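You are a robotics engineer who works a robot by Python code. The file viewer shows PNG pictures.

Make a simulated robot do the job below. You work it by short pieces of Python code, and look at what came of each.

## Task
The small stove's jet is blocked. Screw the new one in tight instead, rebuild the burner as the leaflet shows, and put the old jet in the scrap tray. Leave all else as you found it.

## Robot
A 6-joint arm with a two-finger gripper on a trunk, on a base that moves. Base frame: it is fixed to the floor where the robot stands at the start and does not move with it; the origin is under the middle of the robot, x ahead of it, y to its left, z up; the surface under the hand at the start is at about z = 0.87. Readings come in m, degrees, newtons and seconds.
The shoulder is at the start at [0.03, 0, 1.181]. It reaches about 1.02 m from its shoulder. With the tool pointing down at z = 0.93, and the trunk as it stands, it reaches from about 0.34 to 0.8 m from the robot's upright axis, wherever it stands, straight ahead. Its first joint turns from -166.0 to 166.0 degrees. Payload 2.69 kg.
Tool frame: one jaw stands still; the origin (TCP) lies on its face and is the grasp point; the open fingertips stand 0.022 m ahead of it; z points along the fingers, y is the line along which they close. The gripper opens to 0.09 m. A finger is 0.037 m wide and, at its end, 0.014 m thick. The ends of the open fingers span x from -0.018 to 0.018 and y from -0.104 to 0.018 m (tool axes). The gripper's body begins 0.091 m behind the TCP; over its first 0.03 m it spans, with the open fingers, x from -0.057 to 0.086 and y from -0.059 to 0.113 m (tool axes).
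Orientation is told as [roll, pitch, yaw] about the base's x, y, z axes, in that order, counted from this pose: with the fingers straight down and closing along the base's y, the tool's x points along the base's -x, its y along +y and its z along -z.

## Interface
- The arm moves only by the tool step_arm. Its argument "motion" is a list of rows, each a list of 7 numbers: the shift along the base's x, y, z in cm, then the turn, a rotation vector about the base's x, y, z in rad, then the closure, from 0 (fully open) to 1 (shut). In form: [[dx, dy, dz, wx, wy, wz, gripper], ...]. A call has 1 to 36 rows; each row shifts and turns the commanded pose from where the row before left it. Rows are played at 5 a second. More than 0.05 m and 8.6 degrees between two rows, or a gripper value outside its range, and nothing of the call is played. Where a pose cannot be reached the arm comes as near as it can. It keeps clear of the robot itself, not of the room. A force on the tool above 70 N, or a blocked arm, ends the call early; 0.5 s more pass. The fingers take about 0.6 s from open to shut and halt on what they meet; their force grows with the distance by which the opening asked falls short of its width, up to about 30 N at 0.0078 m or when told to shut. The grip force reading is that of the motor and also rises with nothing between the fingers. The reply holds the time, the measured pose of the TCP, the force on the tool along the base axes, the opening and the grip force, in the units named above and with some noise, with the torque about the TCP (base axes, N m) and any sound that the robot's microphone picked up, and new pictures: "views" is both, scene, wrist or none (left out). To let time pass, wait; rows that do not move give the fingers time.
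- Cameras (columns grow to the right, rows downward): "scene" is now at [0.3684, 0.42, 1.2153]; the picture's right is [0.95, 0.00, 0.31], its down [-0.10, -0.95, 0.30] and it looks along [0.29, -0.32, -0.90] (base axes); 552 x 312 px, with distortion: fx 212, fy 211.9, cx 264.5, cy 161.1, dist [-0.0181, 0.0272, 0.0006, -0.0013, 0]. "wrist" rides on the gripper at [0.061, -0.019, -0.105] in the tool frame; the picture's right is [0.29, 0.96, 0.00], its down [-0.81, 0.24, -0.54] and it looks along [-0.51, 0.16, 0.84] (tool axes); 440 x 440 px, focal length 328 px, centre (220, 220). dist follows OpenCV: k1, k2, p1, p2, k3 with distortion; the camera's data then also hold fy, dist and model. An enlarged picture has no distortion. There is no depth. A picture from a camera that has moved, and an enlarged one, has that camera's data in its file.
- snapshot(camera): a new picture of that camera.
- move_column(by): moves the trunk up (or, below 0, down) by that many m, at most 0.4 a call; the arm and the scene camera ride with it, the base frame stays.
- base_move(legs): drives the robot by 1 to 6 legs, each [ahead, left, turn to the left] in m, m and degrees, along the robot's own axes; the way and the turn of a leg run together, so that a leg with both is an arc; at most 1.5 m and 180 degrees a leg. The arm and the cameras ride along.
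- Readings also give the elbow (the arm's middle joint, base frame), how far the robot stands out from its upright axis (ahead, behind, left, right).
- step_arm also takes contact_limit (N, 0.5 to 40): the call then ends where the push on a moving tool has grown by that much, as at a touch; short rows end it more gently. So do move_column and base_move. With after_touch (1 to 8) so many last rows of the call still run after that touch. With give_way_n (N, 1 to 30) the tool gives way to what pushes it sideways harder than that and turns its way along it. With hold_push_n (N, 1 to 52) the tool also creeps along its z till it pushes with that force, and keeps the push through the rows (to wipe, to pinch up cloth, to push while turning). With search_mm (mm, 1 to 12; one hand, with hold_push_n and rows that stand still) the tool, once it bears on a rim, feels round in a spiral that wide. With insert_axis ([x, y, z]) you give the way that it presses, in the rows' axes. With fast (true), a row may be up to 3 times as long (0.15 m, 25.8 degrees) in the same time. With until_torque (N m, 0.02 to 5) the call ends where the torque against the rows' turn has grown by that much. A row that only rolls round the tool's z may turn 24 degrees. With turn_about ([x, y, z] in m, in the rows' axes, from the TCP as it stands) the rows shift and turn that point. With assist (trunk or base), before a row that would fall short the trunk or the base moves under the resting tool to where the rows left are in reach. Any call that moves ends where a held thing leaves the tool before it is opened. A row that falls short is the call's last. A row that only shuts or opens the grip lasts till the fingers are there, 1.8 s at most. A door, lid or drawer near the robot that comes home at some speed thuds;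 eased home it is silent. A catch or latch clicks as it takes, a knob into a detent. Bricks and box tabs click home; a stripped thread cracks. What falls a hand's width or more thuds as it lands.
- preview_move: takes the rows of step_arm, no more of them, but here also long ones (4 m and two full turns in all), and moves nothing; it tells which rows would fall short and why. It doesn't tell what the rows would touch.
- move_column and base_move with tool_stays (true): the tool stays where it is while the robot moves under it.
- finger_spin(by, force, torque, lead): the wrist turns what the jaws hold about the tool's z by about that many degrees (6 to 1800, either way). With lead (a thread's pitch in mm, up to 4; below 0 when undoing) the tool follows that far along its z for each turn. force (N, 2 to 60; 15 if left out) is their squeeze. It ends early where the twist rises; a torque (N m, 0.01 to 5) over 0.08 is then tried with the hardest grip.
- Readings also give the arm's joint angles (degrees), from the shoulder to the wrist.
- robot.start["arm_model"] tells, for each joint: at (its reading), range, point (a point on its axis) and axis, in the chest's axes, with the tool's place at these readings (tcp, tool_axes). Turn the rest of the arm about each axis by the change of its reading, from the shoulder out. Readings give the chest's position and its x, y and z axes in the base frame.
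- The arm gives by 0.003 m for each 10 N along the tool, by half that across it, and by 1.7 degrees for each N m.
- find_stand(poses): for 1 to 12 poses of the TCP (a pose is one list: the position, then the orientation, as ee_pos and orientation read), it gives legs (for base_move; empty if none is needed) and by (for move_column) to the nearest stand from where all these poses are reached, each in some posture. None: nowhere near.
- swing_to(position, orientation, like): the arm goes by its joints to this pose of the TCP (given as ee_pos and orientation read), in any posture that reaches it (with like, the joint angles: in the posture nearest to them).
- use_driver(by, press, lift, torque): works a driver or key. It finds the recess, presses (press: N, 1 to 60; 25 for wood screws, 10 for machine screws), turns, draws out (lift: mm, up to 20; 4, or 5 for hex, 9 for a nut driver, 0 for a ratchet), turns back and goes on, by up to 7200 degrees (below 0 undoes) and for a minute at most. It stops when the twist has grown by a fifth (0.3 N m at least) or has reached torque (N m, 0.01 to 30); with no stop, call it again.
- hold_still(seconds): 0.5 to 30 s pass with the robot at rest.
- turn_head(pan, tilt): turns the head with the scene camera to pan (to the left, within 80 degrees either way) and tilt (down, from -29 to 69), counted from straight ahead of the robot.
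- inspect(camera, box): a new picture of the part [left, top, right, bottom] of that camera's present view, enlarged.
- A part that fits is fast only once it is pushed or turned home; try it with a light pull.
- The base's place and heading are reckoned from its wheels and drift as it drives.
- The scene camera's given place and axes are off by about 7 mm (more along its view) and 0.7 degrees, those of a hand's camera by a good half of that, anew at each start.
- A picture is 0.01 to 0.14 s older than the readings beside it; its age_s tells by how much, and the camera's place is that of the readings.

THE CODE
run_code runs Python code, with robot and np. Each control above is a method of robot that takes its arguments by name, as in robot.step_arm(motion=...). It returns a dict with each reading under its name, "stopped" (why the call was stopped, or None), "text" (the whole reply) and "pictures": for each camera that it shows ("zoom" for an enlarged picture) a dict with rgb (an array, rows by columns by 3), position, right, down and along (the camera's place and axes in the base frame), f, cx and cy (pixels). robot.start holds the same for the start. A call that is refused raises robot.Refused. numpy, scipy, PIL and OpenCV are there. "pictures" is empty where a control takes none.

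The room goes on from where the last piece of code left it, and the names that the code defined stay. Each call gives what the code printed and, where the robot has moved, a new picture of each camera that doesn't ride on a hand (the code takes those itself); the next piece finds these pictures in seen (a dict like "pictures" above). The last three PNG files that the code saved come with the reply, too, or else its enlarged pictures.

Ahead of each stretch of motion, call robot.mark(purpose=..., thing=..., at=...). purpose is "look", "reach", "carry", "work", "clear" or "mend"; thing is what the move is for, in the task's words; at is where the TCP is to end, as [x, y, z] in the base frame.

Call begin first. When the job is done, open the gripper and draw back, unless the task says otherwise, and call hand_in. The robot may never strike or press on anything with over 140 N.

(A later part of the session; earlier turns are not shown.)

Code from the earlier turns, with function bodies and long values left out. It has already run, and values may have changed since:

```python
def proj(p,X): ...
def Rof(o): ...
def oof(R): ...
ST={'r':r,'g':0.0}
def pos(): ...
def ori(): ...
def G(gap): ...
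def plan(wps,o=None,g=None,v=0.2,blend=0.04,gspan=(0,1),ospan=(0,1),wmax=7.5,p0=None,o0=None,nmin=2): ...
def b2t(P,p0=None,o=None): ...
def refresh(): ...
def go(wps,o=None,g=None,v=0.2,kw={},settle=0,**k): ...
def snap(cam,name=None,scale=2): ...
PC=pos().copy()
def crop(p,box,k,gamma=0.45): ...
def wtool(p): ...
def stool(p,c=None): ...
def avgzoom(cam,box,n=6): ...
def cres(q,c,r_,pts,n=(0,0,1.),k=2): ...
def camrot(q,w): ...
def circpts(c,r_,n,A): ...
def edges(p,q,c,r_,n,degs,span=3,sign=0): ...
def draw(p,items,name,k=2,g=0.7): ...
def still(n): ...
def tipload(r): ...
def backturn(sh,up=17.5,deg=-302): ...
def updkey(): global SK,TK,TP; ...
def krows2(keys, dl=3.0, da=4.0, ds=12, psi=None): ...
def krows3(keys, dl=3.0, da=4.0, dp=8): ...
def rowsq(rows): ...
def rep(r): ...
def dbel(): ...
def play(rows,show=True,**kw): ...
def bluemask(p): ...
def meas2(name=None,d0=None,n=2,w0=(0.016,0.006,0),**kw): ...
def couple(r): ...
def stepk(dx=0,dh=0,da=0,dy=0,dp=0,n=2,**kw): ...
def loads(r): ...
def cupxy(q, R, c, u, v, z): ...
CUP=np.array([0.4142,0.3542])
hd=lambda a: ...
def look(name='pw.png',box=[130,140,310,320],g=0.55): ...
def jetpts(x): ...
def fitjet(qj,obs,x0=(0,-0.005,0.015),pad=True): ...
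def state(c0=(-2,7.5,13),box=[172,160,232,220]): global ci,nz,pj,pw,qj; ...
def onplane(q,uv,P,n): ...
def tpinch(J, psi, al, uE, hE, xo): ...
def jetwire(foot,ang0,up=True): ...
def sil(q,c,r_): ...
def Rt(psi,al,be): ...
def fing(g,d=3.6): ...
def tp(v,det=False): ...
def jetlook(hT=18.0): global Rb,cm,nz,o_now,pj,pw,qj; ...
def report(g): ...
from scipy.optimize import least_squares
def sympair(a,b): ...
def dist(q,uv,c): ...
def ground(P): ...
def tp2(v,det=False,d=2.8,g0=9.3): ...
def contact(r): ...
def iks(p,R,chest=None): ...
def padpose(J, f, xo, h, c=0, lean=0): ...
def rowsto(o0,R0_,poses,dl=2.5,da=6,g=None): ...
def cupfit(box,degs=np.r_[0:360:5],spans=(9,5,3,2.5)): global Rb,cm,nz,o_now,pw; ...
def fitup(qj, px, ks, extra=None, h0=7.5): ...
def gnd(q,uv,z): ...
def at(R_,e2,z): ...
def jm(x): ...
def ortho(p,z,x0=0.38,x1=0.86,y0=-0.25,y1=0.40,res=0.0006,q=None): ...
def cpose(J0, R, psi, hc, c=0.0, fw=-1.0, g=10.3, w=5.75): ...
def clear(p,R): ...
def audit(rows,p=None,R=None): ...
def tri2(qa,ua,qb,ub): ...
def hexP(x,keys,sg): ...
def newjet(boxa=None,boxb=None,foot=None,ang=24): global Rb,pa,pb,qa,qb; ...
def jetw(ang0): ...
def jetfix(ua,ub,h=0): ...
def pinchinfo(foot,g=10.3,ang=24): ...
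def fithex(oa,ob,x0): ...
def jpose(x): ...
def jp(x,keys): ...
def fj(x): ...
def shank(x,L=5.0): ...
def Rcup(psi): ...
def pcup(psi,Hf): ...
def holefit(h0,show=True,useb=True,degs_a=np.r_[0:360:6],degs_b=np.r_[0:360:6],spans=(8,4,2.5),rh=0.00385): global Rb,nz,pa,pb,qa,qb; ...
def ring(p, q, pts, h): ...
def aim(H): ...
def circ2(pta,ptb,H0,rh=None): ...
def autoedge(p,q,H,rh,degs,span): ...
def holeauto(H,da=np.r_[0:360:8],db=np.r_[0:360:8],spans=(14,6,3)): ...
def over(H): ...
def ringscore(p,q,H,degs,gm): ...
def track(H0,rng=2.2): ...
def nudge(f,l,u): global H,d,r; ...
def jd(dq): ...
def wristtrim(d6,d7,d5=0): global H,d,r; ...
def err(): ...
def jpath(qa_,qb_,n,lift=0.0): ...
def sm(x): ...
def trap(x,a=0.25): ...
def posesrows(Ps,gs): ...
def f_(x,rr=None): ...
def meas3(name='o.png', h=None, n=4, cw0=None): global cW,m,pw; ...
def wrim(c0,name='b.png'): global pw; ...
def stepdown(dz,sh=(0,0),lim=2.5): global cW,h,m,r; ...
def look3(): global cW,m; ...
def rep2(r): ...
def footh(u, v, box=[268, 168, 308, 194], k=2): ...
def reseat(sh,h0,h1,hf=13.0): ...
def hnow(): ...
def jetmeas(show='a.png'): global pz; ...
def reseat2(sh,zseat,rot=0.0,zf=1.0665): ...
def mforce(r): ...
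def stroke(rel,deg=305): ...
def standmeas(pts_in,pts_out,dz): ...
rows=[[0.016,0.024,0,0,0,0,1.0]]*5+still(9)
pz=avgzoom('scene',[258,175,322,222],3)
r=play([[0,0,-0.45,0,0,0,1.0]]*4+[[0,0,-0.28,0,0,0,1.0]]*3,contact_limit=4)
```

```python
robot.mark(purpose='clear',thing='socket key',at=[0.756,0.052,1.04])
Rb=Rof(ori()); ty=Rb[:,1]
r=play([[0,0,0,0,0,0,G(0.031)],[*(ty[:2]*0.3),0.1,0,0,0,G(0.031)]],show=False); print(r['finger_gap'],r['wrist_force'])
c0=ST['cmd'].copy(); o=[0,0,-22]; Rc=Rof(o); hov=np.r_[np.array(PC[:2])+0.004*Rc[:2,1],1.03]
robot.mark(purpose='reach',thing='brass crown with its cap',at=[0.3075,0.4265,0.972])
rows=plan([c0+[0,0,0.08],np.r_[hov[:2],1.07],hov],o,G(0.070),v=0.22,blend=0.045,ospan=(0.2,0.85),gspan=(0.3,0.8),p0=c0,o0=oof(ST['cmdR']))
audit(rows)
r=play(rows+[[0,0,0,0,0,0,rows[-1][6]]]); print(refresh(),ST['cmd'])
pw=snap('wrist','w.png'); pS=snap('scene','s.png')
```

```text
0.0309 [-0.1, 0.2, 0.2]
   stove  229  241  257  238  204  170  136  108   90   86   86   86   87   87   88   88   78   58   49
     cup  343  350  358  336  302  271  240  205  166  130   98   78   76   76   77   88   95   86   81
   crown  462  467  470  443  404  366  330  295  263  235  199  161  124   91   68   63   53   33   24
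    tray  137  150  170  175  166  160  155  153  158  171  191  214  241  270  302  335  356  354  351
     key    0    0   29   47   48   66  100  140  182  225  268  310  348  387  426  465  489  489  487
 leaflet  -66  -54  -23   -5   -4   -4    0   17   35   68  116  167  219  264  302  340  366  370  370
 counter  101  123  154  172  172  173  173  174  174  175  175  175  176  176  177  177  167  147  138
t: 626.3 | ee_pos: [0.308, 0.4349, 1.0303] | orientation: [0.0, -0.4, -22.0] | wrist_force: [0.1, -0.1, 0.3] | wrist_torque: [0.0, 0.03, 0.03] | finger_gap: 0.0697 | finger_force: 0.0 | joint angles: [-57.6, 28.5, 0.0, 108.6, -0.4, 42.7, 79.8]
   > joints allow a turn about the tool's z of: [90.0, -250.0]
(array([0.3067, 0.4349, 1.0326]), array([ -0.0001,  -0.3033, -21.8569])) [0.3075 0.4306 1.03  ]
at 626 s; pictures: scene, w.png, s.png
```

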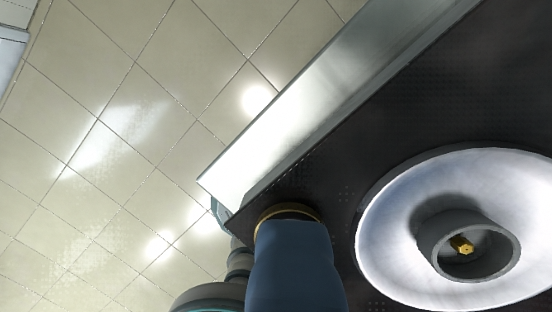

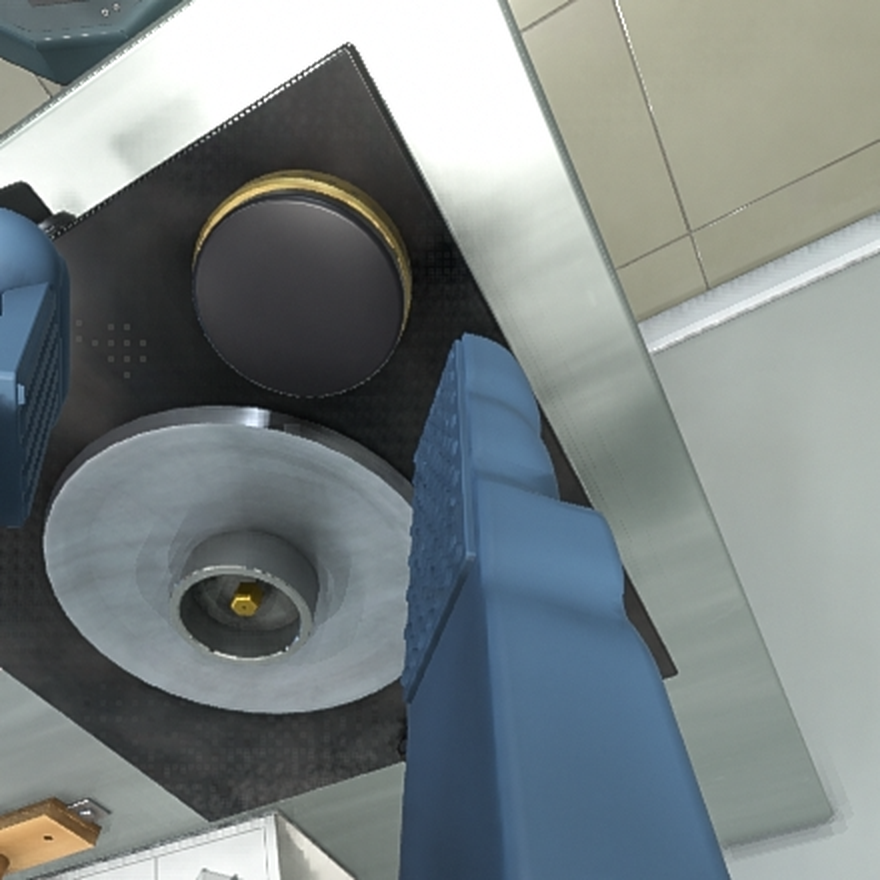

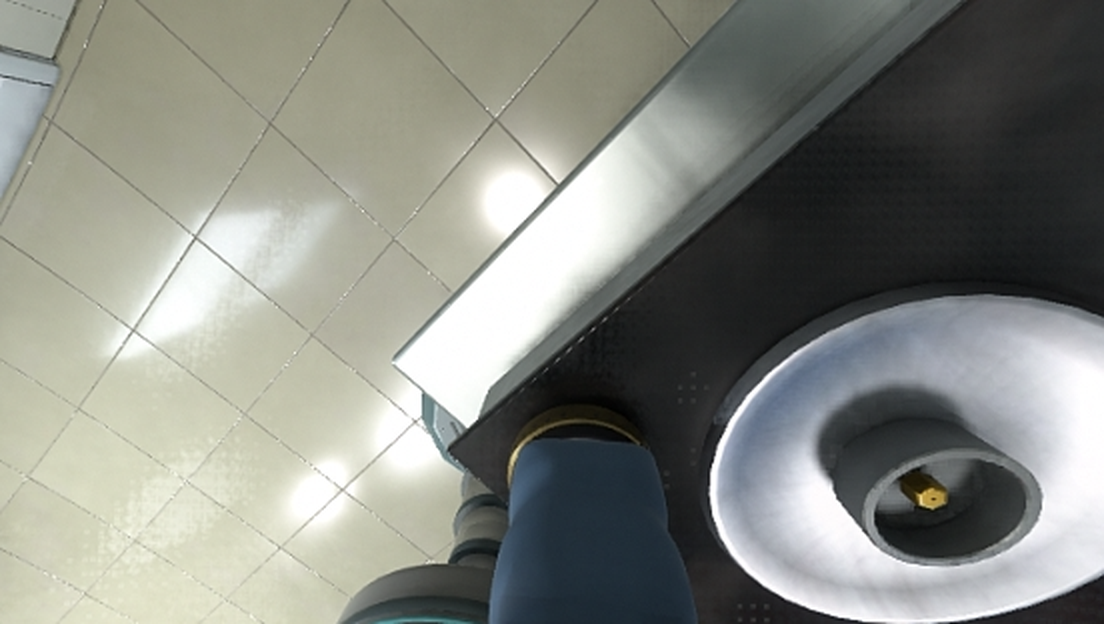

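```python
pa=avgzoom('wrist',[85,262,160,337],6); crop(pa,[0,0,440,440],2,0.7).save('a.png')
pb=avgzoom('scene',[425,218,525,288],6); crop(pb,[0,0,pb['rgb'].shape[1],pb['rgb'].shape[0]],2,0.7).save('b.png')
pc=avgzoom('wrist',[85,75,220,210],4); crop(pc,[0,0,440,440],2,0.6).save('c.png')
```

```text
at 626 s; pictures: a.png, b.png, c.png
```

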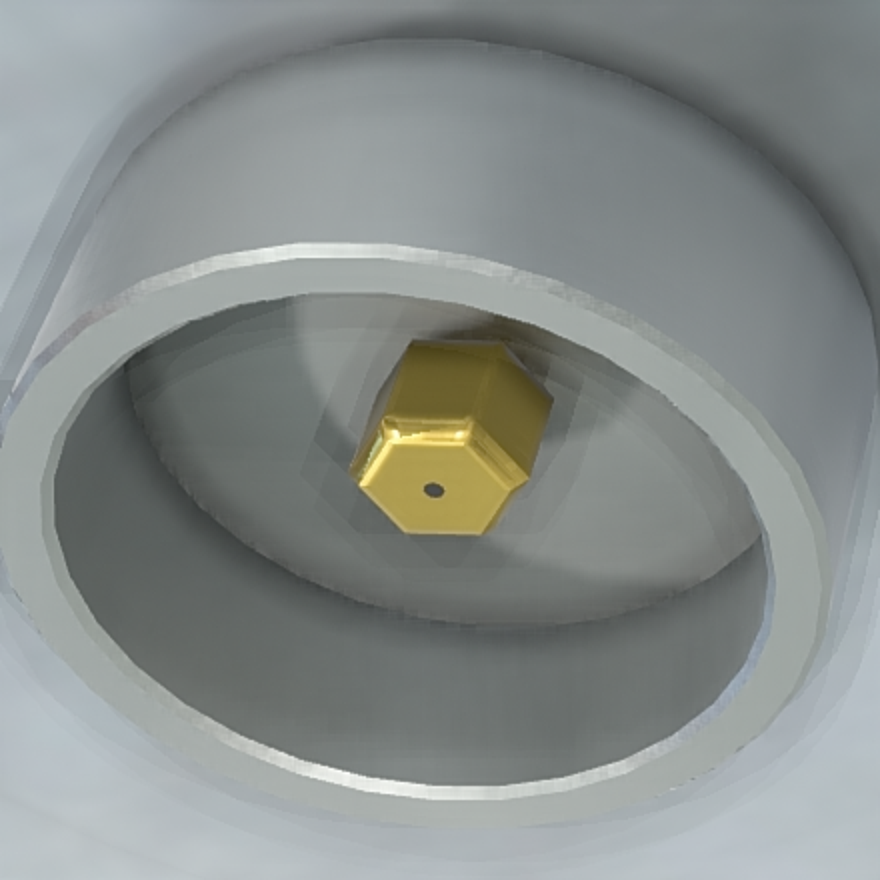

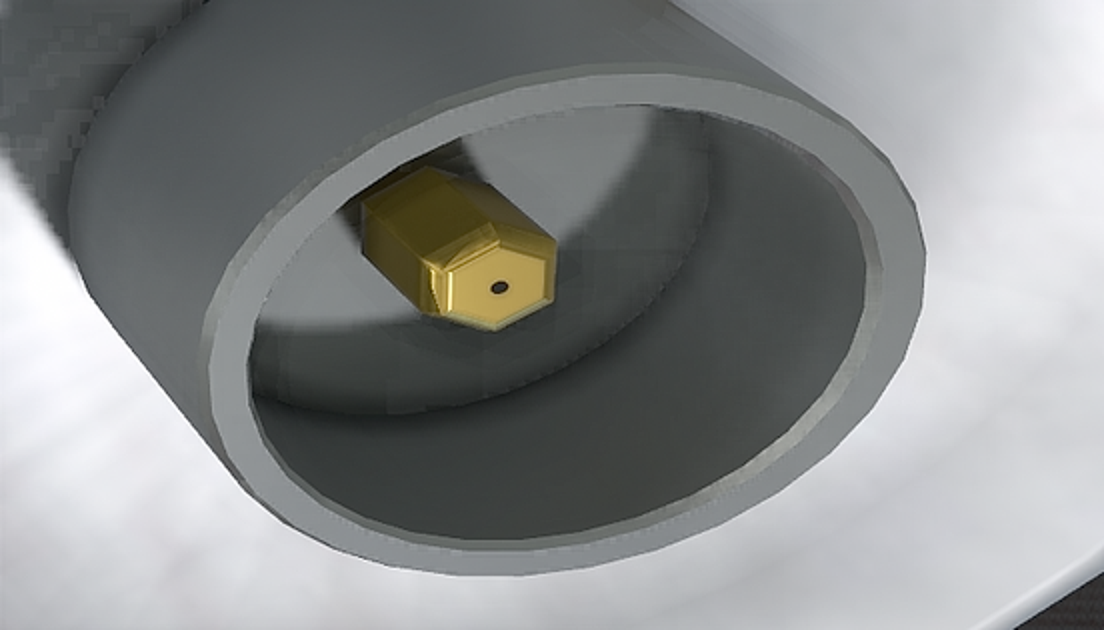

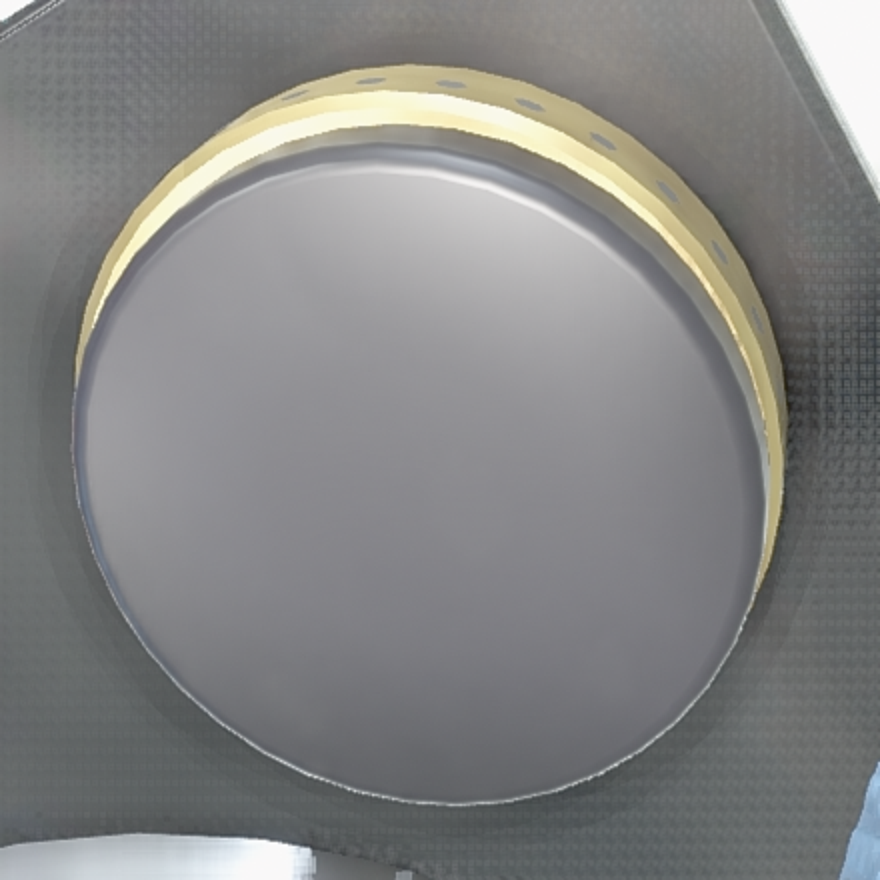

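```python
Rb=Rof(pa['o']); nz=Rb.T@[0,0,-1.]; qa=wtool(pa)
rim=np.array([(42,490),(50,440),(85,385),(130,343),(200,310),(290,293),(380,292),(480,308),(580,345),(670,400),(735,465),(770,545),(775,610),(755,675),(705,735),(630,777),(540,797),(450,800),(350,788),(250,757),(160,703),(95,635),(55,560)],float)
flo=np.array([(128,385),(150,445),(195,503),(260,555),(340,594),(430,618),(520,627),(610,617),(690,592),(755,548)],float)
c0_=b2t([CUP[0],CUP[1],0.9715])
s=least_squares(lambda x:cres(qa,x/1000,0.0228,rim,nz,2),c0_*1000,loss='cauchy',f_scale=0.15); cR=s.x; print('rim',cR.round(1),np.abs(s.fun).max().round(2))
s=least_squares(lambda x:cres(qa,(cR+nz*x[0])/1000,x[1]/1000,flo,nz,2),[14,22.2]); print('floor depth, r',s.x.round(2),np.abs(s.fun).max().round(2)); fd=s.x[0]
s=least_squares(lambda x:proj(qa,[(cR+nz*x[0])/1000])[0]*2-[434,490],[6]); print('orifice below rim',s.x,s.fun,'head height above floor',fd-s.x[0])
print('cup in base',pos()+Rb@cR/1000)
qc=wtool(pc)
cb=np.array([(222,128),(300,82),(360,68),(420,64),(480,71),(560,97),(640,145),(710,215),(760,295),(783,375)],float)
cap=np.array([(73,440),(85,520),(120,610),(180,690),(260,755),(350,792),(450,805),(540,792),(630,755),(700,700),(745,630)],float)
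for nm,pts,r_ in (('crown lower edge',cb,0.029),('cap',cap,None)):
    if r_: s=least_squares(lambda x:cres(qc,x/1000,r_,pts,nz,2),[0,-37,70]); print(nm,s.x.round(1),np.abs(s.fun).max().round(2),pos()+Rb@s.x/1000); cC=s.x
    else:
        s=least_squares(lambda x:cres(qc,np.r_[cC[:2],x[0]]/1000,x[1]/1000,pts,nz,2),[55,27]); print(nm,s.x.round(1),np.abs(s.fun).max().round(2),pos()[2]-s.x[0]/1000)
allp=np.r_[cb,cap]
for zc in (0.978,0.975,0.972):
    s=least_squares(lambda x:cres(qc,np.r_[x[:2],(pos()[2]-zc)*1000]/1000,x[2]/1000,np.r_[cap,[(390,140),(250,165),(130,255),(85,350),(560,175),(690,280),(755,410),(768,500)]],nz,2),[0,-37,28]); print(zc,s.x.round(1),np.abs(s.fun).max().round(2))
```

```text
rim [-130.9  -35.5   59.4] 0.48
floor depth, r [14.37 22.45] 0.2
orifice below rim [5.7551] [0.1356 0.0462] head height above floor 8.617705689052102
cup in base [0.4152 0.3531 0.9739]
crown lower edge [ -1.6 -36.7  70. ] 0.12 [0.2949 0.4001 0.9627]
cap [53.3 27.9] 1.24 0.9793570622680349
0.978 [ -2.7 -36.   27.8] 0.55
0.975 [ -3.9 -36.3  28.4] 0.56
0.972 [ -5.2 -36.7  28.9] 0.58
at 626 s; pictures: none, as the robot has not moved
```

```python
ST['cmd']=np.array([0.308,0.4345,1.030]); gO=ST['g']
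dl=Rb@np.array([-0.0016,-0.0042,0]); 
r=play([[*(dl[:2]*60),-1.0,0,0,0,gO],[*(dl[:2]*40),-1.5,0,0,0,gO]],show=False)
r=play([[0,0,-0.45,0,0,0,gO]]*7,contact_limit=4); print(refresh(),ST['cmd'])
pw=snap('wrist','w.png'); pS=snap('scene','s.png')
```

```text
t: 628.8 | ee_pos: [0.3075, 0.4284, 0.9736] | orientation: [-0.1, -0.4, -22.0] | wrist_force: [-0.4, 0.4, -0.5] | wrist_torque: [0.02, 0.02, 0.03] | finger_gap: 0.0697 | finger_force: 0.1 | joint angles: [-57.3, 33.8, 0.0, 110.9, -0.5, 35.2, 79.5]
   > joints allow a turn about the tool's z of: [90.0, -250.0]
(array([0.3064, 0.4288, 0.9741]), array([ -0.1699,  -0.1816, -21.7525])) [0.3079 0.43   0.9735]
at 629 s; pictures: scene, w.png, s.png
```

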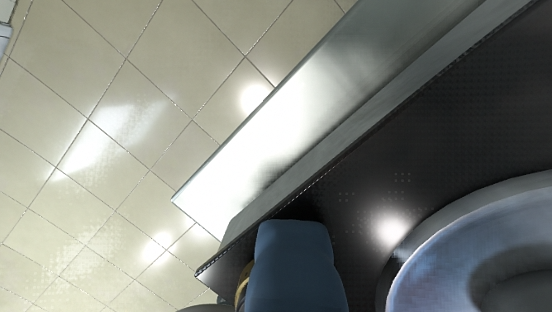

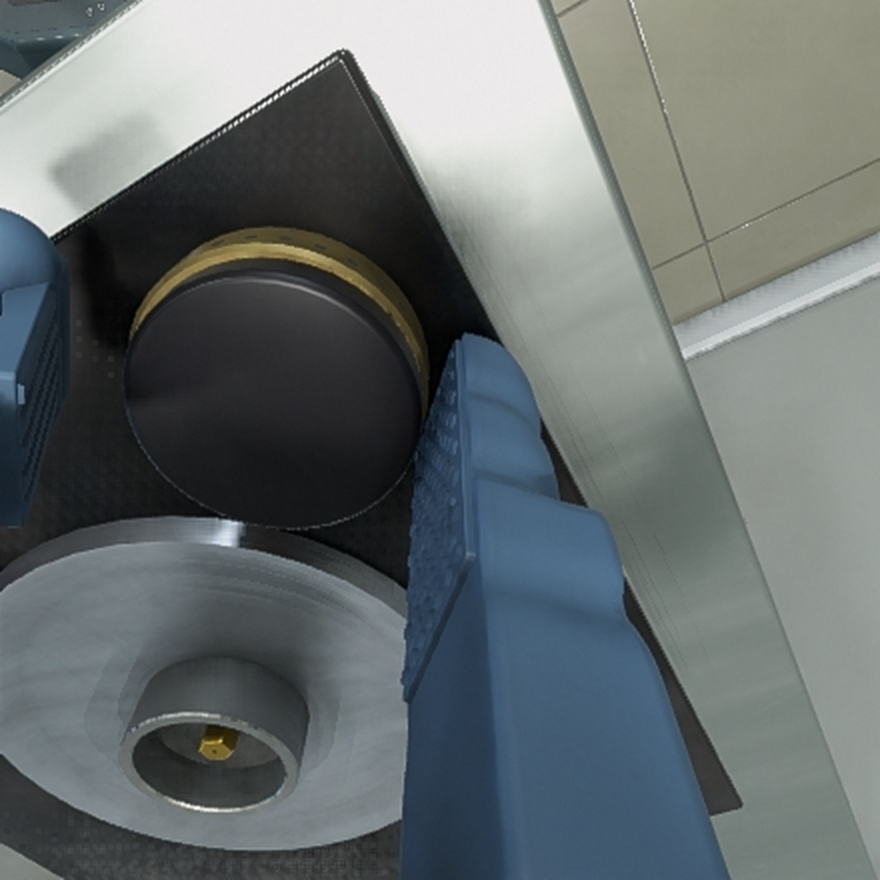

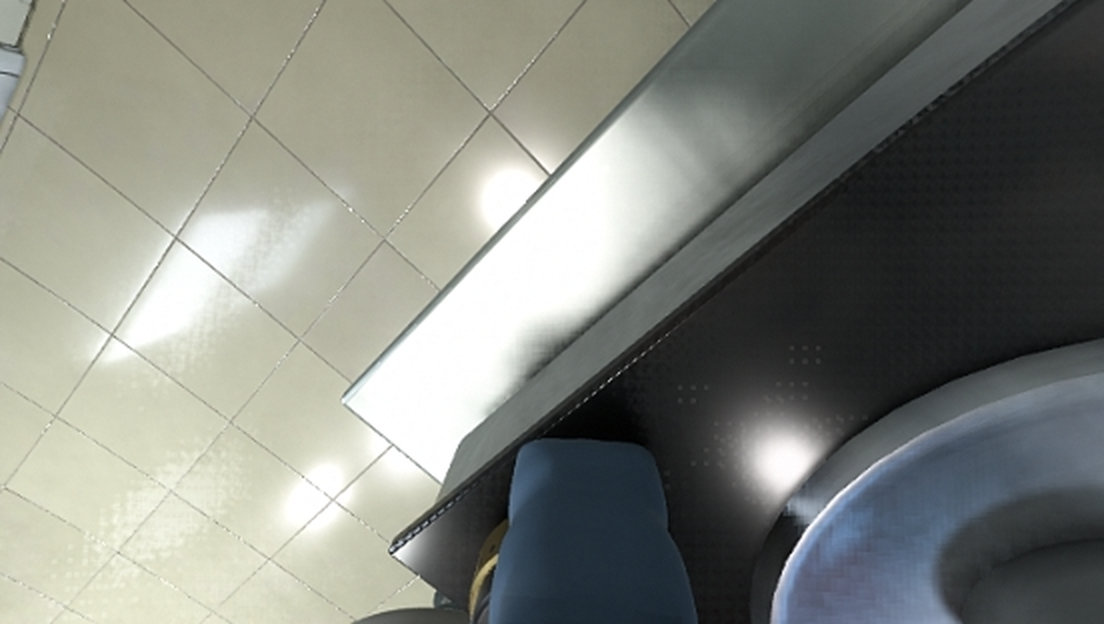

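```python
Rb=Rof(ori()); dl=Rb@np.array([0,-0.0011,0]); gC=G(0.052)
r=play([[*(dl[:2]*100),0,0,0,0,G(0.062)],[0,0,0,0,0,0,gC],[0,0,0,0,0,0,gC]])
pc=avgzoom('wrist',[55,105,225,275],4); crop(pc,[0,0,440,440],2,0.6).save('c.png')
```

```text
t: 629.7 | ee_pos: [0.3081, 0.4285, 0.974] | orientation: [-0.5, -0.3, -21.9] | wrist_force: [0.8, -1.1, 2.7] | wrist_torque: [-0.23, -0.01, 0.05] | finger_gap: 0.0557 | finger_force: 15.3 | joint angles: [-57.3, 33.8, 0.0, 110.7, -0.6, 35.7, 79.7]
   > mean force: [-0.18, -0.66, 0.67]
   > joints allow a turn about the tool's z of: [90.0, -250.0]
at 630 s; pictures: scene, c.png
```

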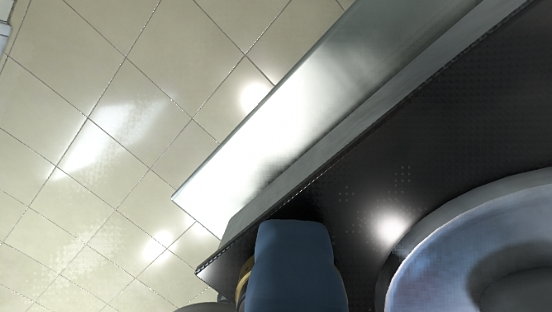

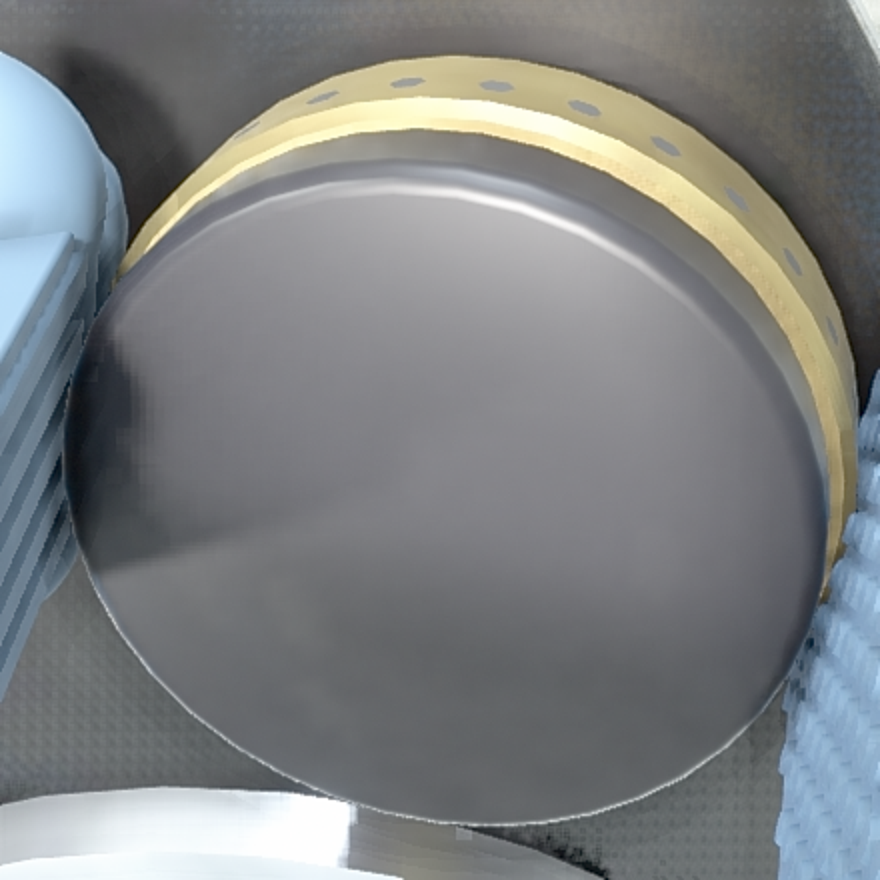

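```python
Rb=Rof(pc['o']); nz=Rb.T@[0,0,-1.]; qc=wtool(pc)
cb=np.array([(120,277),(150,223),(200,165),(260,115),(330,80),(400,60),(470,55),(560,68),(640,102),(720,158),(790,237),(835,320),(857,395)],float)
s=least_squares(lambda x:cres(qc,x/1000,0.029,cb,nz,2),[0,-29,11]); cC=s.x; print('crown in tool',cC.round(1),np.abs(s.fun).max().round(2))
o=[0,0,-22]; Rc=Rof(o); tgt=np.r_[np.array([0.4148,0.3536])-(Rc@cC/1000)[:2],1.004]; print(tgt)
robot.mark(purpose='carry',thing='brass crown with its cap',at=[round(tgt[0],4),round(tgt[1],4),0.984])
c0=ST['cmd'].copy()
r=go([np.r_[c0[:2],1.018],np.r_[tgt[:2],1.018],tgt],None,None,v=0.1,blend=0.02,settle=1)
pw=snap('wrist','w.png'); pS=snap('scene','s.png')
pc=avgzoom('wrist',[55,85,225,255],4); crop(pc,[0,0,440,440],2,0.8).save('c.png')
```

```text
crown in tool [  0.2 -28.5  11.1] 0.59
[0.4256 0.3799 1.004 ]
t: 632.4 | ee_pos: [0.4263, 0.378, 1.0055] | orientation: [0.0, -0.1, -21.8] | wrist_force: [-0.4, 0.1, -2.9] | wrist_torque: [0.07, -0.04, 0.02] | finger_gap: 0.0557 | finger_force: 14.7 | joint angles: [-43.7, 34.3, 0.0, 103.1, -0.1, 42.4, 65.7]
   > joints allow a turn about the tool's z of: [100.0, -230.0]
  cmd [0.4256 0.3799 1.004 ] cam pose [0.4248 0.3784 1.0052] [ -0.0349  -0.0786 -21.7848]
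at 632 s; pictures: scene, w.png, s.png, c.png
```

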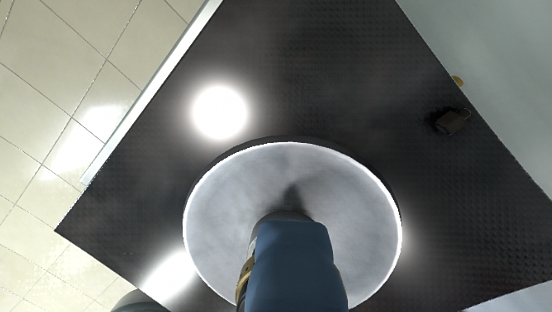

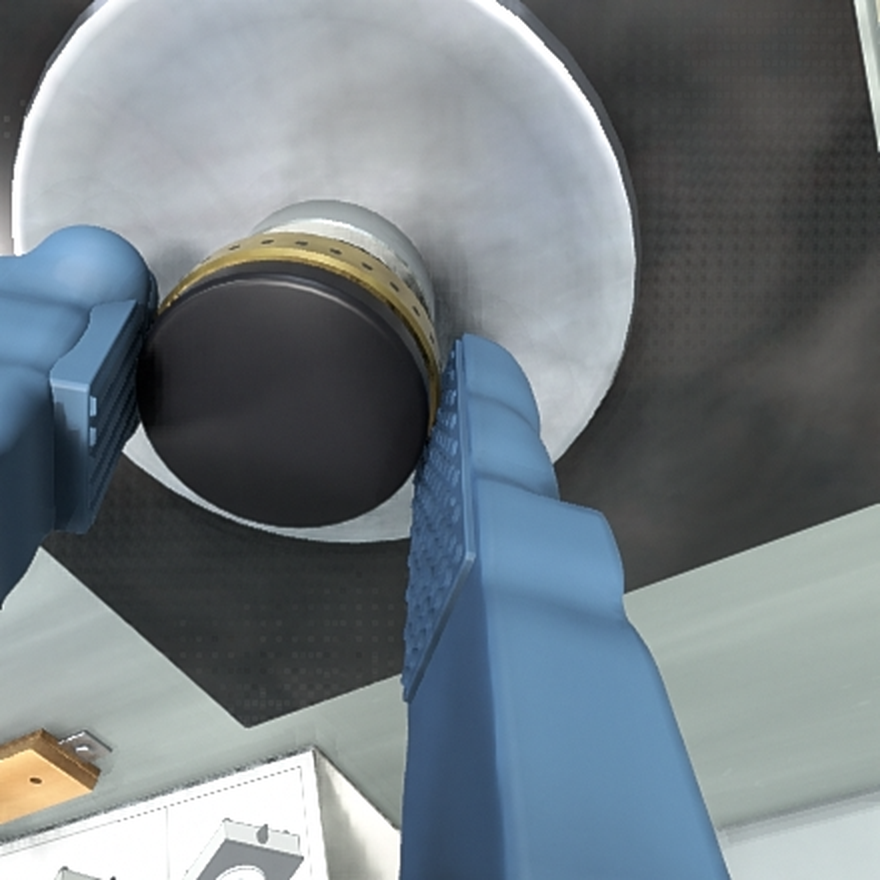

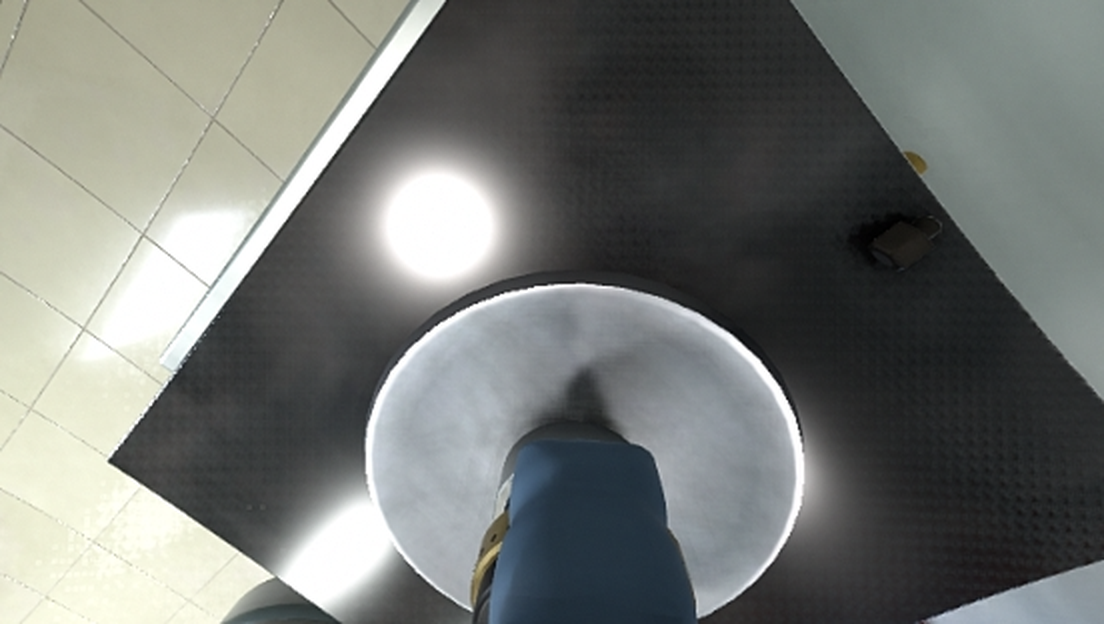

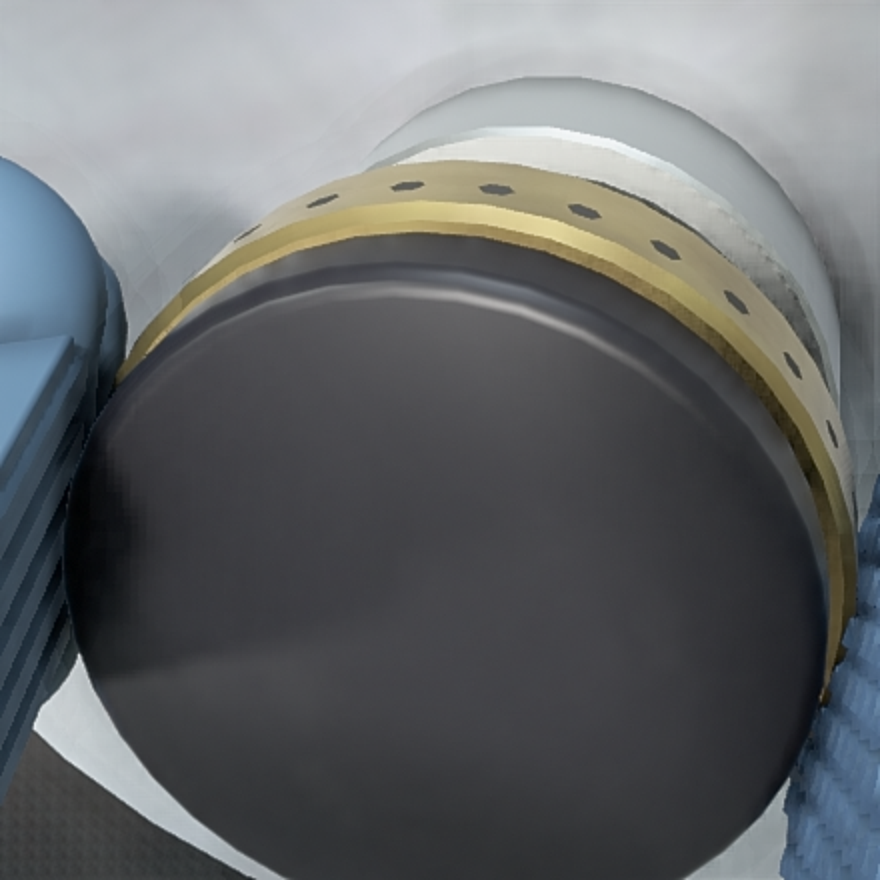

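```python
Rb=Rof(pc['o']); nz=Rb.T@[0,0,-1.]; qc=wtool(pc)
top=np.array([(395,165),(440,146),(490,137),(545,137),(600,148),(660,172),(715,208),(765,255),(803,310),(823,365)],float)
foot=np.array([(372,152),(410,120),(460,92),(520,77),(580,77),(640,92),(700,122),(760,172),(805,230),(832,285)],float)
cb2=np.array([(120,380),(150,326),(200,268),(260,218),(330,184),(400,164),(470,160),(560,172),(640,205),(720,262),(790,340),(835,423),(857,498)],float)
s=least_squares(lambda x:cres(qc,x/1000,0.029,cb2,nz,2),[0,-29,11]); print('crown',s.x.round(1),np.abs(s.fun).max().round(2))
for z in (32,34,36):
    s=least_squares(lambda x:cres(qc,np.r_[x[:2],z]/1000,x[2]/1000,top,nz,2),[0,-29,25.6]); s2=least_squares(lambda x:cres(qc,np.r_[x[:2],z]/1000,0.0256,top,nz,2),[0,-29]); print(z,s.x.round(1),np.abs(s.fun).max().round(2),s2.x.round(1),np.abs(s2.fun).max().round(2))
qw=wtool(pw); lip=np.array([(12,190),(25,120),(55,55),(95,5),(530,22),(580,80),(615,150),(634,230),(632,310),(610,385),(570,450),(400,540),(340,543),(270,534),(200,508),(140,470)],float)
for z in (43,45,47):
    s=least_squares(lambda x:cres(qw,np.r_[x[:2],z]/1000,x[2]/1000,lip,nz,2),[0,-29,75],loss='cauchy',f_scale=0.3); print('lip',z,s.x.round(1),np.abs(s.fun).max().round(2))
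for w_ in ([0.016,-0.004,0],):
    qs=camrot(stool(pS),w_); lp=np.array([(368,450),(385,385),(430,330),(500,294),(580,282),(660,294),(735,335),(785,395),(804,465),(790,535),(745,590),(385,530),(425,580)],float)
    for z in (43,45,47):
        s=least_squares(lambda x:cres(qs,np.r_[x[:2],z]/1000,x[2]/1000,lp,nz,2),[0,-29,75],loss='cauchy',f_scale=0.3); print('head lip',z,s.x.round(1),np.abs(s.fun).max().round(2))
```

```text
crown [  0.1 -28.5  11.1] 0.54
32 [  0.5 -27.5  25.6] 0.14 [  0.5 -27.5] 0.14
34 [ -0.5 -27.6  26. ] 0.14 [ -0.  -27.6] 0.18
36 [ -1.4 -27.8  26.3] 0.14 [ -0.6 -27.6] 0.23
lip 43 [  2.  -27.4  74.4] 0.59
lip 45 [  1.1 -27.6  75.3] 0.6
lip 47 [  0.3 -27.7  76.3] 0.61
head lip 43 [ -0.8 -23.7  72.9] 0.75
head lip 45 [ -0.9 -25.5  74.2] 0.76
head lip 47 [ -1.  -27.2  75.4] 0.77
at 632 s; pictures: none, as the robot has not moved
```

```python
dl=Rb@np.array([-0.0003,0.0009,0])
r=play([[*(dl[:2]*100),-0.3,0,0,0,gC]]+[[0,0,-0.3,0,0,0,gC]]*7,contact_limit=4); print(refresh(),ST['cmd'])
pS=snap('scene','s.png'); pc=avgzoom('wrist',[55,85,225,255],4); crop(pc,[0,0,440,440],2,0.8).save('c.png')
```

```text
t: 634.0 | ee_pos: [0.4259, 0.3789, 0.9931] | orientation: [0.0, 0.0, -21.9] | wrist_force: [0.2, 0.3, -2.8] | wrist_torque: [0.03, -0.04, 0.01] | finger_gap: 0.0557 | finger_force: 14.9 | joint angles: [-43.7, 35.4, 0.0, 103.3, -0.1, 41.1, 65.7] | stopped: stopped in row 6: the force on the tool changed by as much as was asked; the commanded pose now lies on the row's line, as far along as the tool got
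   > joints allow a turn about the tool's z of: [100.0, -230.0]
   > stopped in row 6: the force on the tool changed by as much as was asked; the commanded pose now lies on the row's line, as far along as the tool got
(array([0.4262, 0.3786, 0.9934]), array([ -0.0694,  -0.0309, -21.7989])) [0.4259 0.3789 0.9931]
at 634 s; pictures: scene, s.png, c.png
```

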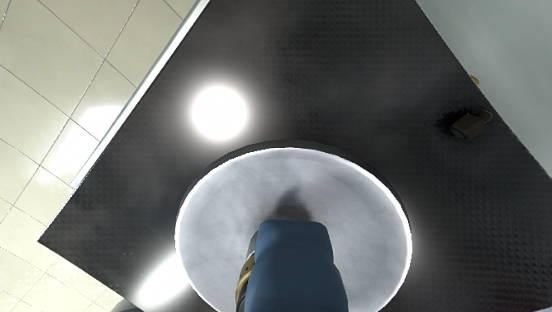

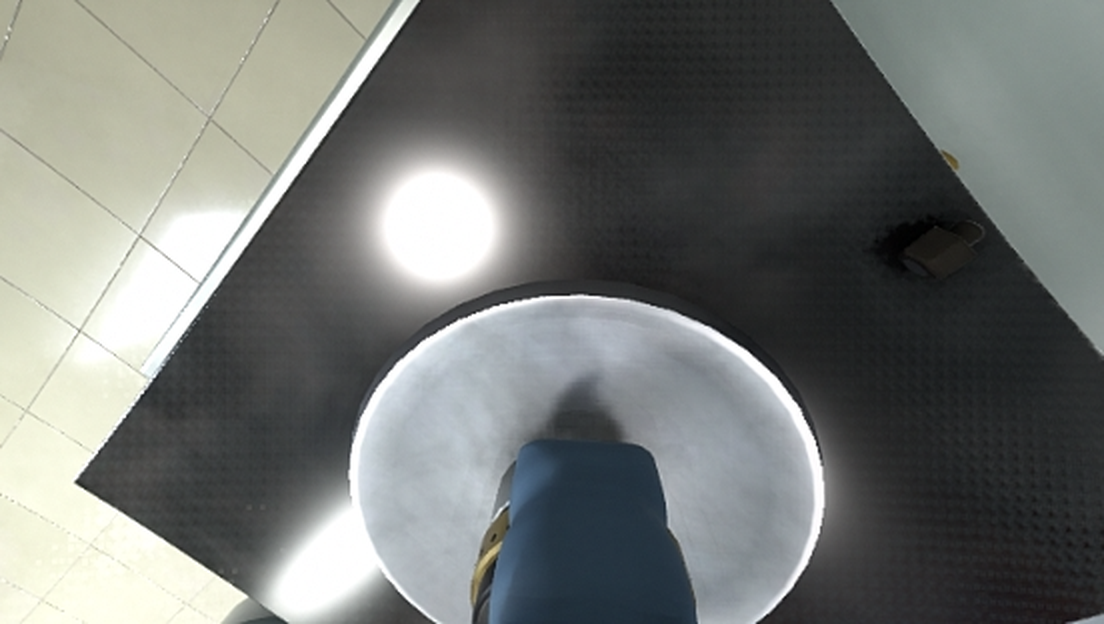

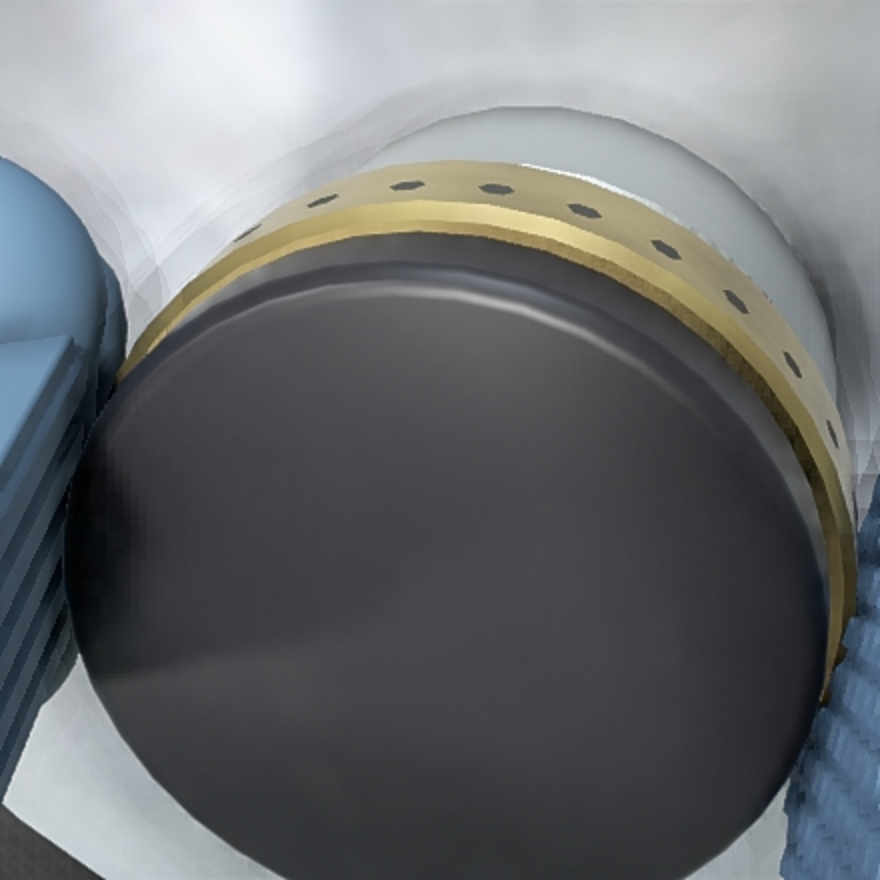

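```python
def lipfit(p,q,c0,r0,degs,z=None,sign=-1,spans=(5,2.5,1.5),name=None):
    R=Rof(p['o']); nz=R.T@[0,0,-1.]; x=np.r_[c0,r0]
    for sp in spans:
        uv=proj(q,circpts(x[:3]/1000,x[3]/1000,nz,np.radians(degs))); ok=(uv[:,0]>6)&(uv[:,1]>6)&(uv[:,0]<p['rgb'].shape[1]-6)&(uv[:,1]<p['rgb'].shape[0]-6)
        E=edges(p,q,x[:3]/1000,x[3]/1000,nz,degs[ok],sp,sign)
        s=least_squares(lambda y:cres(q,np.r_[y[:2],c0[2]]/1000,y[2]/1000,E,nz,1),x[[0,1,3]],loss='cauchy',f_scale=0.2); x=np.r_[s.x[:2],c0[2],s.x[2]]
    if name: draw(p,[(E,'red')],name,2,0.8)
    return x,np.median(np.abs(s.fun)),len(E)
Rb=Rof(pc['o']); nz=Rb.T@[0,0,-1.]; qc=wtool(pc)
foot2=np.array([(368,163),(410,135),(470,113),(530,106),(590,113),(650,135),(710,172),(765,220),(805,275),(830,335)],float)
zf=34+18.0
s0=least_squares(lambda x:cres(qc,np.r_[x[:2],zf]/1000,0.0262,foot,nz,2),[0,-29]); print('before: foot',s0.x.round(1))
s=least_squares(lambda x:cres(qc,np.r_[x[:2],x[2]]/1000,0.0262,foot,nz,2),[0,-29,52]); print('before: foot free z',s.x.round(1))
s=least_squares(lambda x:cres(qc,np.r_[x[:2],zf-11.8]/1000,0.0262,foot2,nz,2),[0,-29]); print('now: foot',s.x.round(1),np.abs(s.fun).max().round(2))
pw2=avgzoom('wrist',[0,0,340,340],4); print(lipfit(pw2,wtool(pw2),[0,-28,34.5],75.5,np.r_[0:360:4],name='a.png'))
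ps2=avgzoom('scene',[160,130,430,312],4); print(lipfit(ps2,camrot(stool(ps2),[0.016,-0.004,0]),[0,-28,34.5],75.5,np.r_[-50:230:4],name='b.png'))
```

```text
before: foot [  0.2 -27.7]
before: foot free z [  0.4 -27.6  51.3]
now: foot [  0.1 -27.7] 0.32
(array([  0.8211, -27.6586,  34.5   ,  75.1621]), np.float64(0.07377386894825977), 49)
(array([ -0.6165, -26.9407,  34.5   ,  74.6982]), np.float64(0.101734761731892), 59)
at 634 s; pictures: a.png, b.png
```

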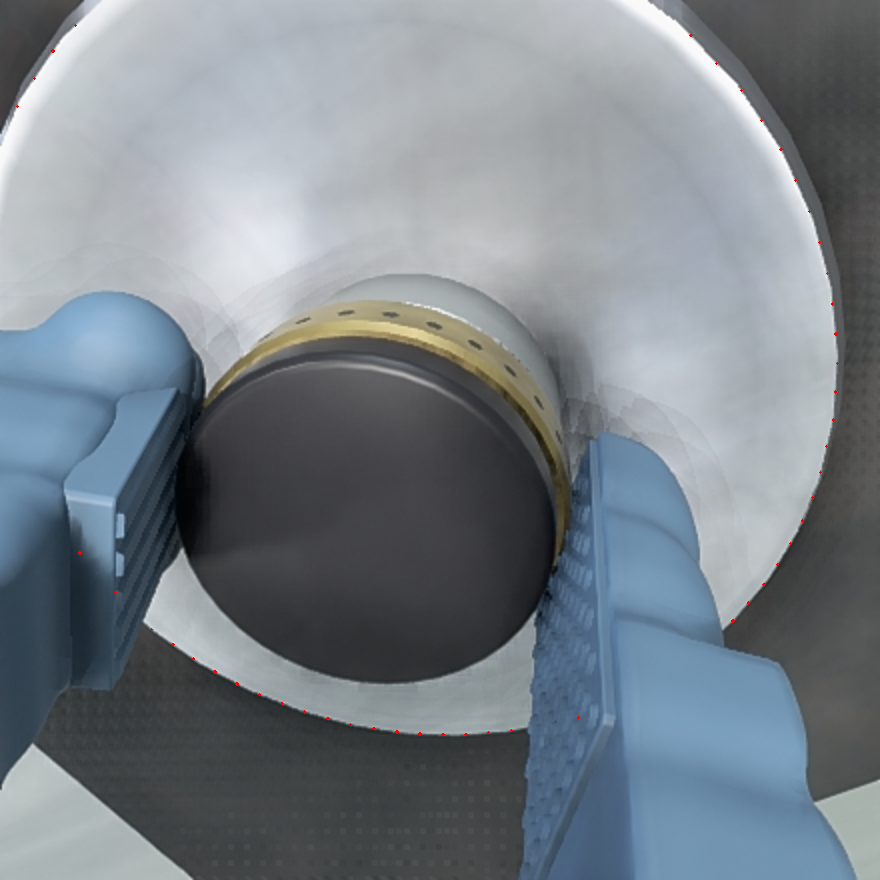

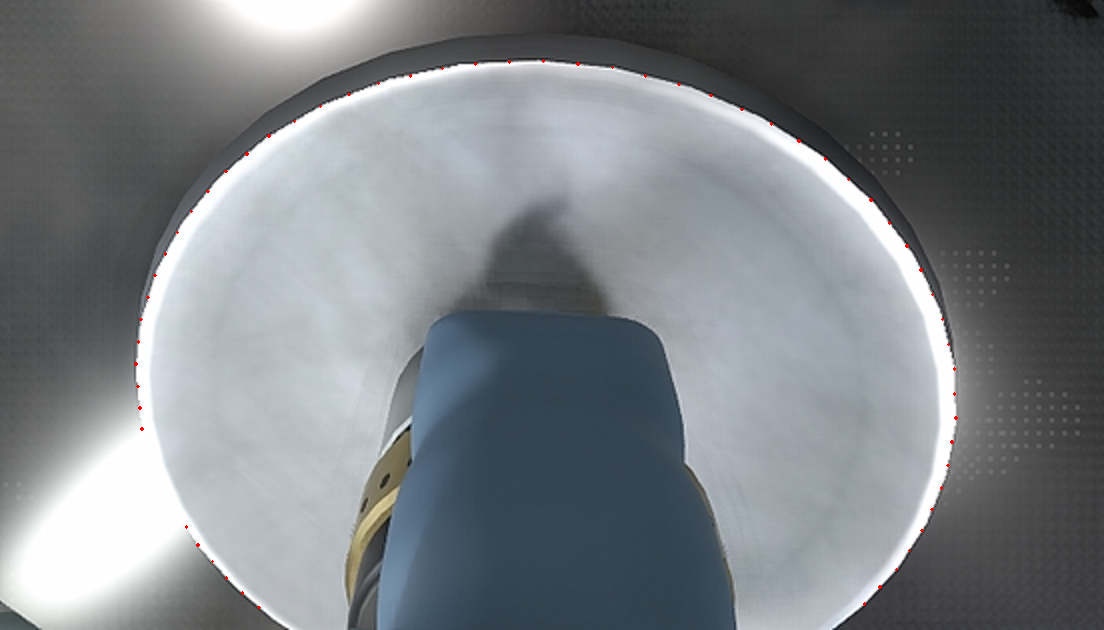

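```python
dl=Rb@np.array([0.0,0.00028,0])
r=play([[*(dl[:2]*100),0,0,0,0,gC]]*5+still(6),hold_push_n=2.0); print(refresh(),ST['cmd'])
pc=avgzoom('wrist',[55,85,225,255],4); crop(pc,[0,0,440,440],2,0.8).save('c.png')
pw2=avgzoom('wrist',[0,0,340,340],4); print(lipfit(pw2,wtool(pw2),[0,-28,34.5-(0.9934-pos()[2])*1000],75.5,np.r_[0:360:4]))
```

```text
t: 636.4 | ee_pos: [0.4261, 0.3795, 0.9889] | orientation: [-0.3, 0.0, -21.8] | wrist_force: [-2.6, -1.4, -1.8] | wrist_torque: [0.02, 0.06, -0.07] | finger_gap: 0.0557 | finger_force: 14.8 | joint angles: [-43.8, 36.2, 0.0, 102.8, -0.2, 41.1, 65.9]
   > mean force: [-2.41, -0.43, -1.68]
   > joints allow a turn about the tool's z of: [100.0, -230.0]
(array([0.4258, 0.3795, 0.989 ]), array([ -0.3239,  -0.0283, -21.9739])) [0.4261 0.3795 0.9889]
(array([  0.1608, -29.105 ,  30.1244,  75.4731]), np.float64(0.06252578048525359), 46)
at 636 s; pictures: scene, c.png
```

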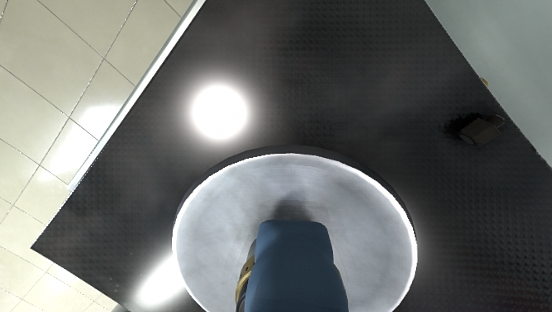

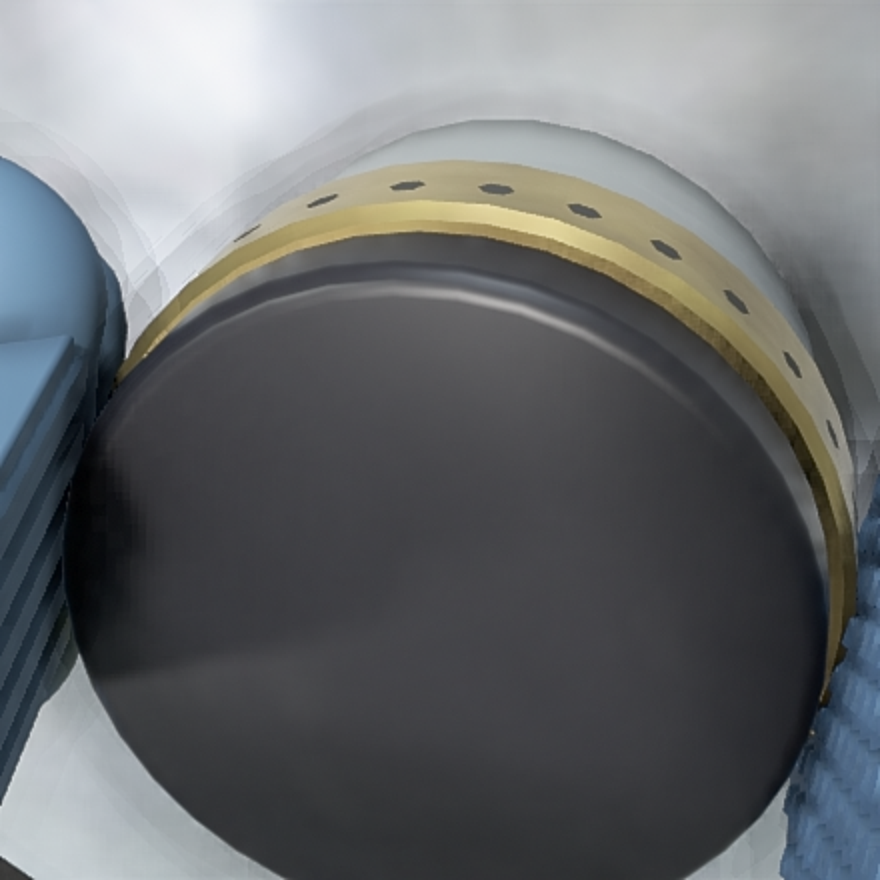

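```python
r=play([[-0.04,-0.01,-0.2,0,0,0,gC]]+[[0,0,-0.2,0,0,0,gC]]*5+still(2),contact_limit=5); print(refresh(),ST['cmd'])
pc=avgzoom('wrist',[55,85,225,255],4); crop(pc,[0,0,440,440],2,0.8).save('c.png')
```

```text
t: 637.4 | ee_pos: [0.4262, 0.3795, 0.9888] | orientation: [-0.4, 0.0, -21.9] | wrist_force: [-3.8, 0.0, -1.8] | wrist_torque: [0.08, 0.01, -0.08] | finger_gap: 0.0557 | finger_force: 14.8 | joint angles: [-43.8, 36.2, 0.0, 102.7, -0.2, 41.3, 66.0] | stopped: stopped in row 2: the force on the tool changed by as much as was asked; the commanded pose now lies on the row's line, as far along as the tool got
   > joints allow a turn about the tool's z of: [100.0, -230.0]
   > stopped in row 2: the force on the tool changed by as much as was asked; the commanded pose now lies on the row's line, as far along as the tool got
(array([0.4265, 0.3794, 0.9882]), array([ -0.5581,   0.0195, -21.9509])) [0.4262 0.3795 0.9888]
at 637 s; pictures: scene, c.png
```

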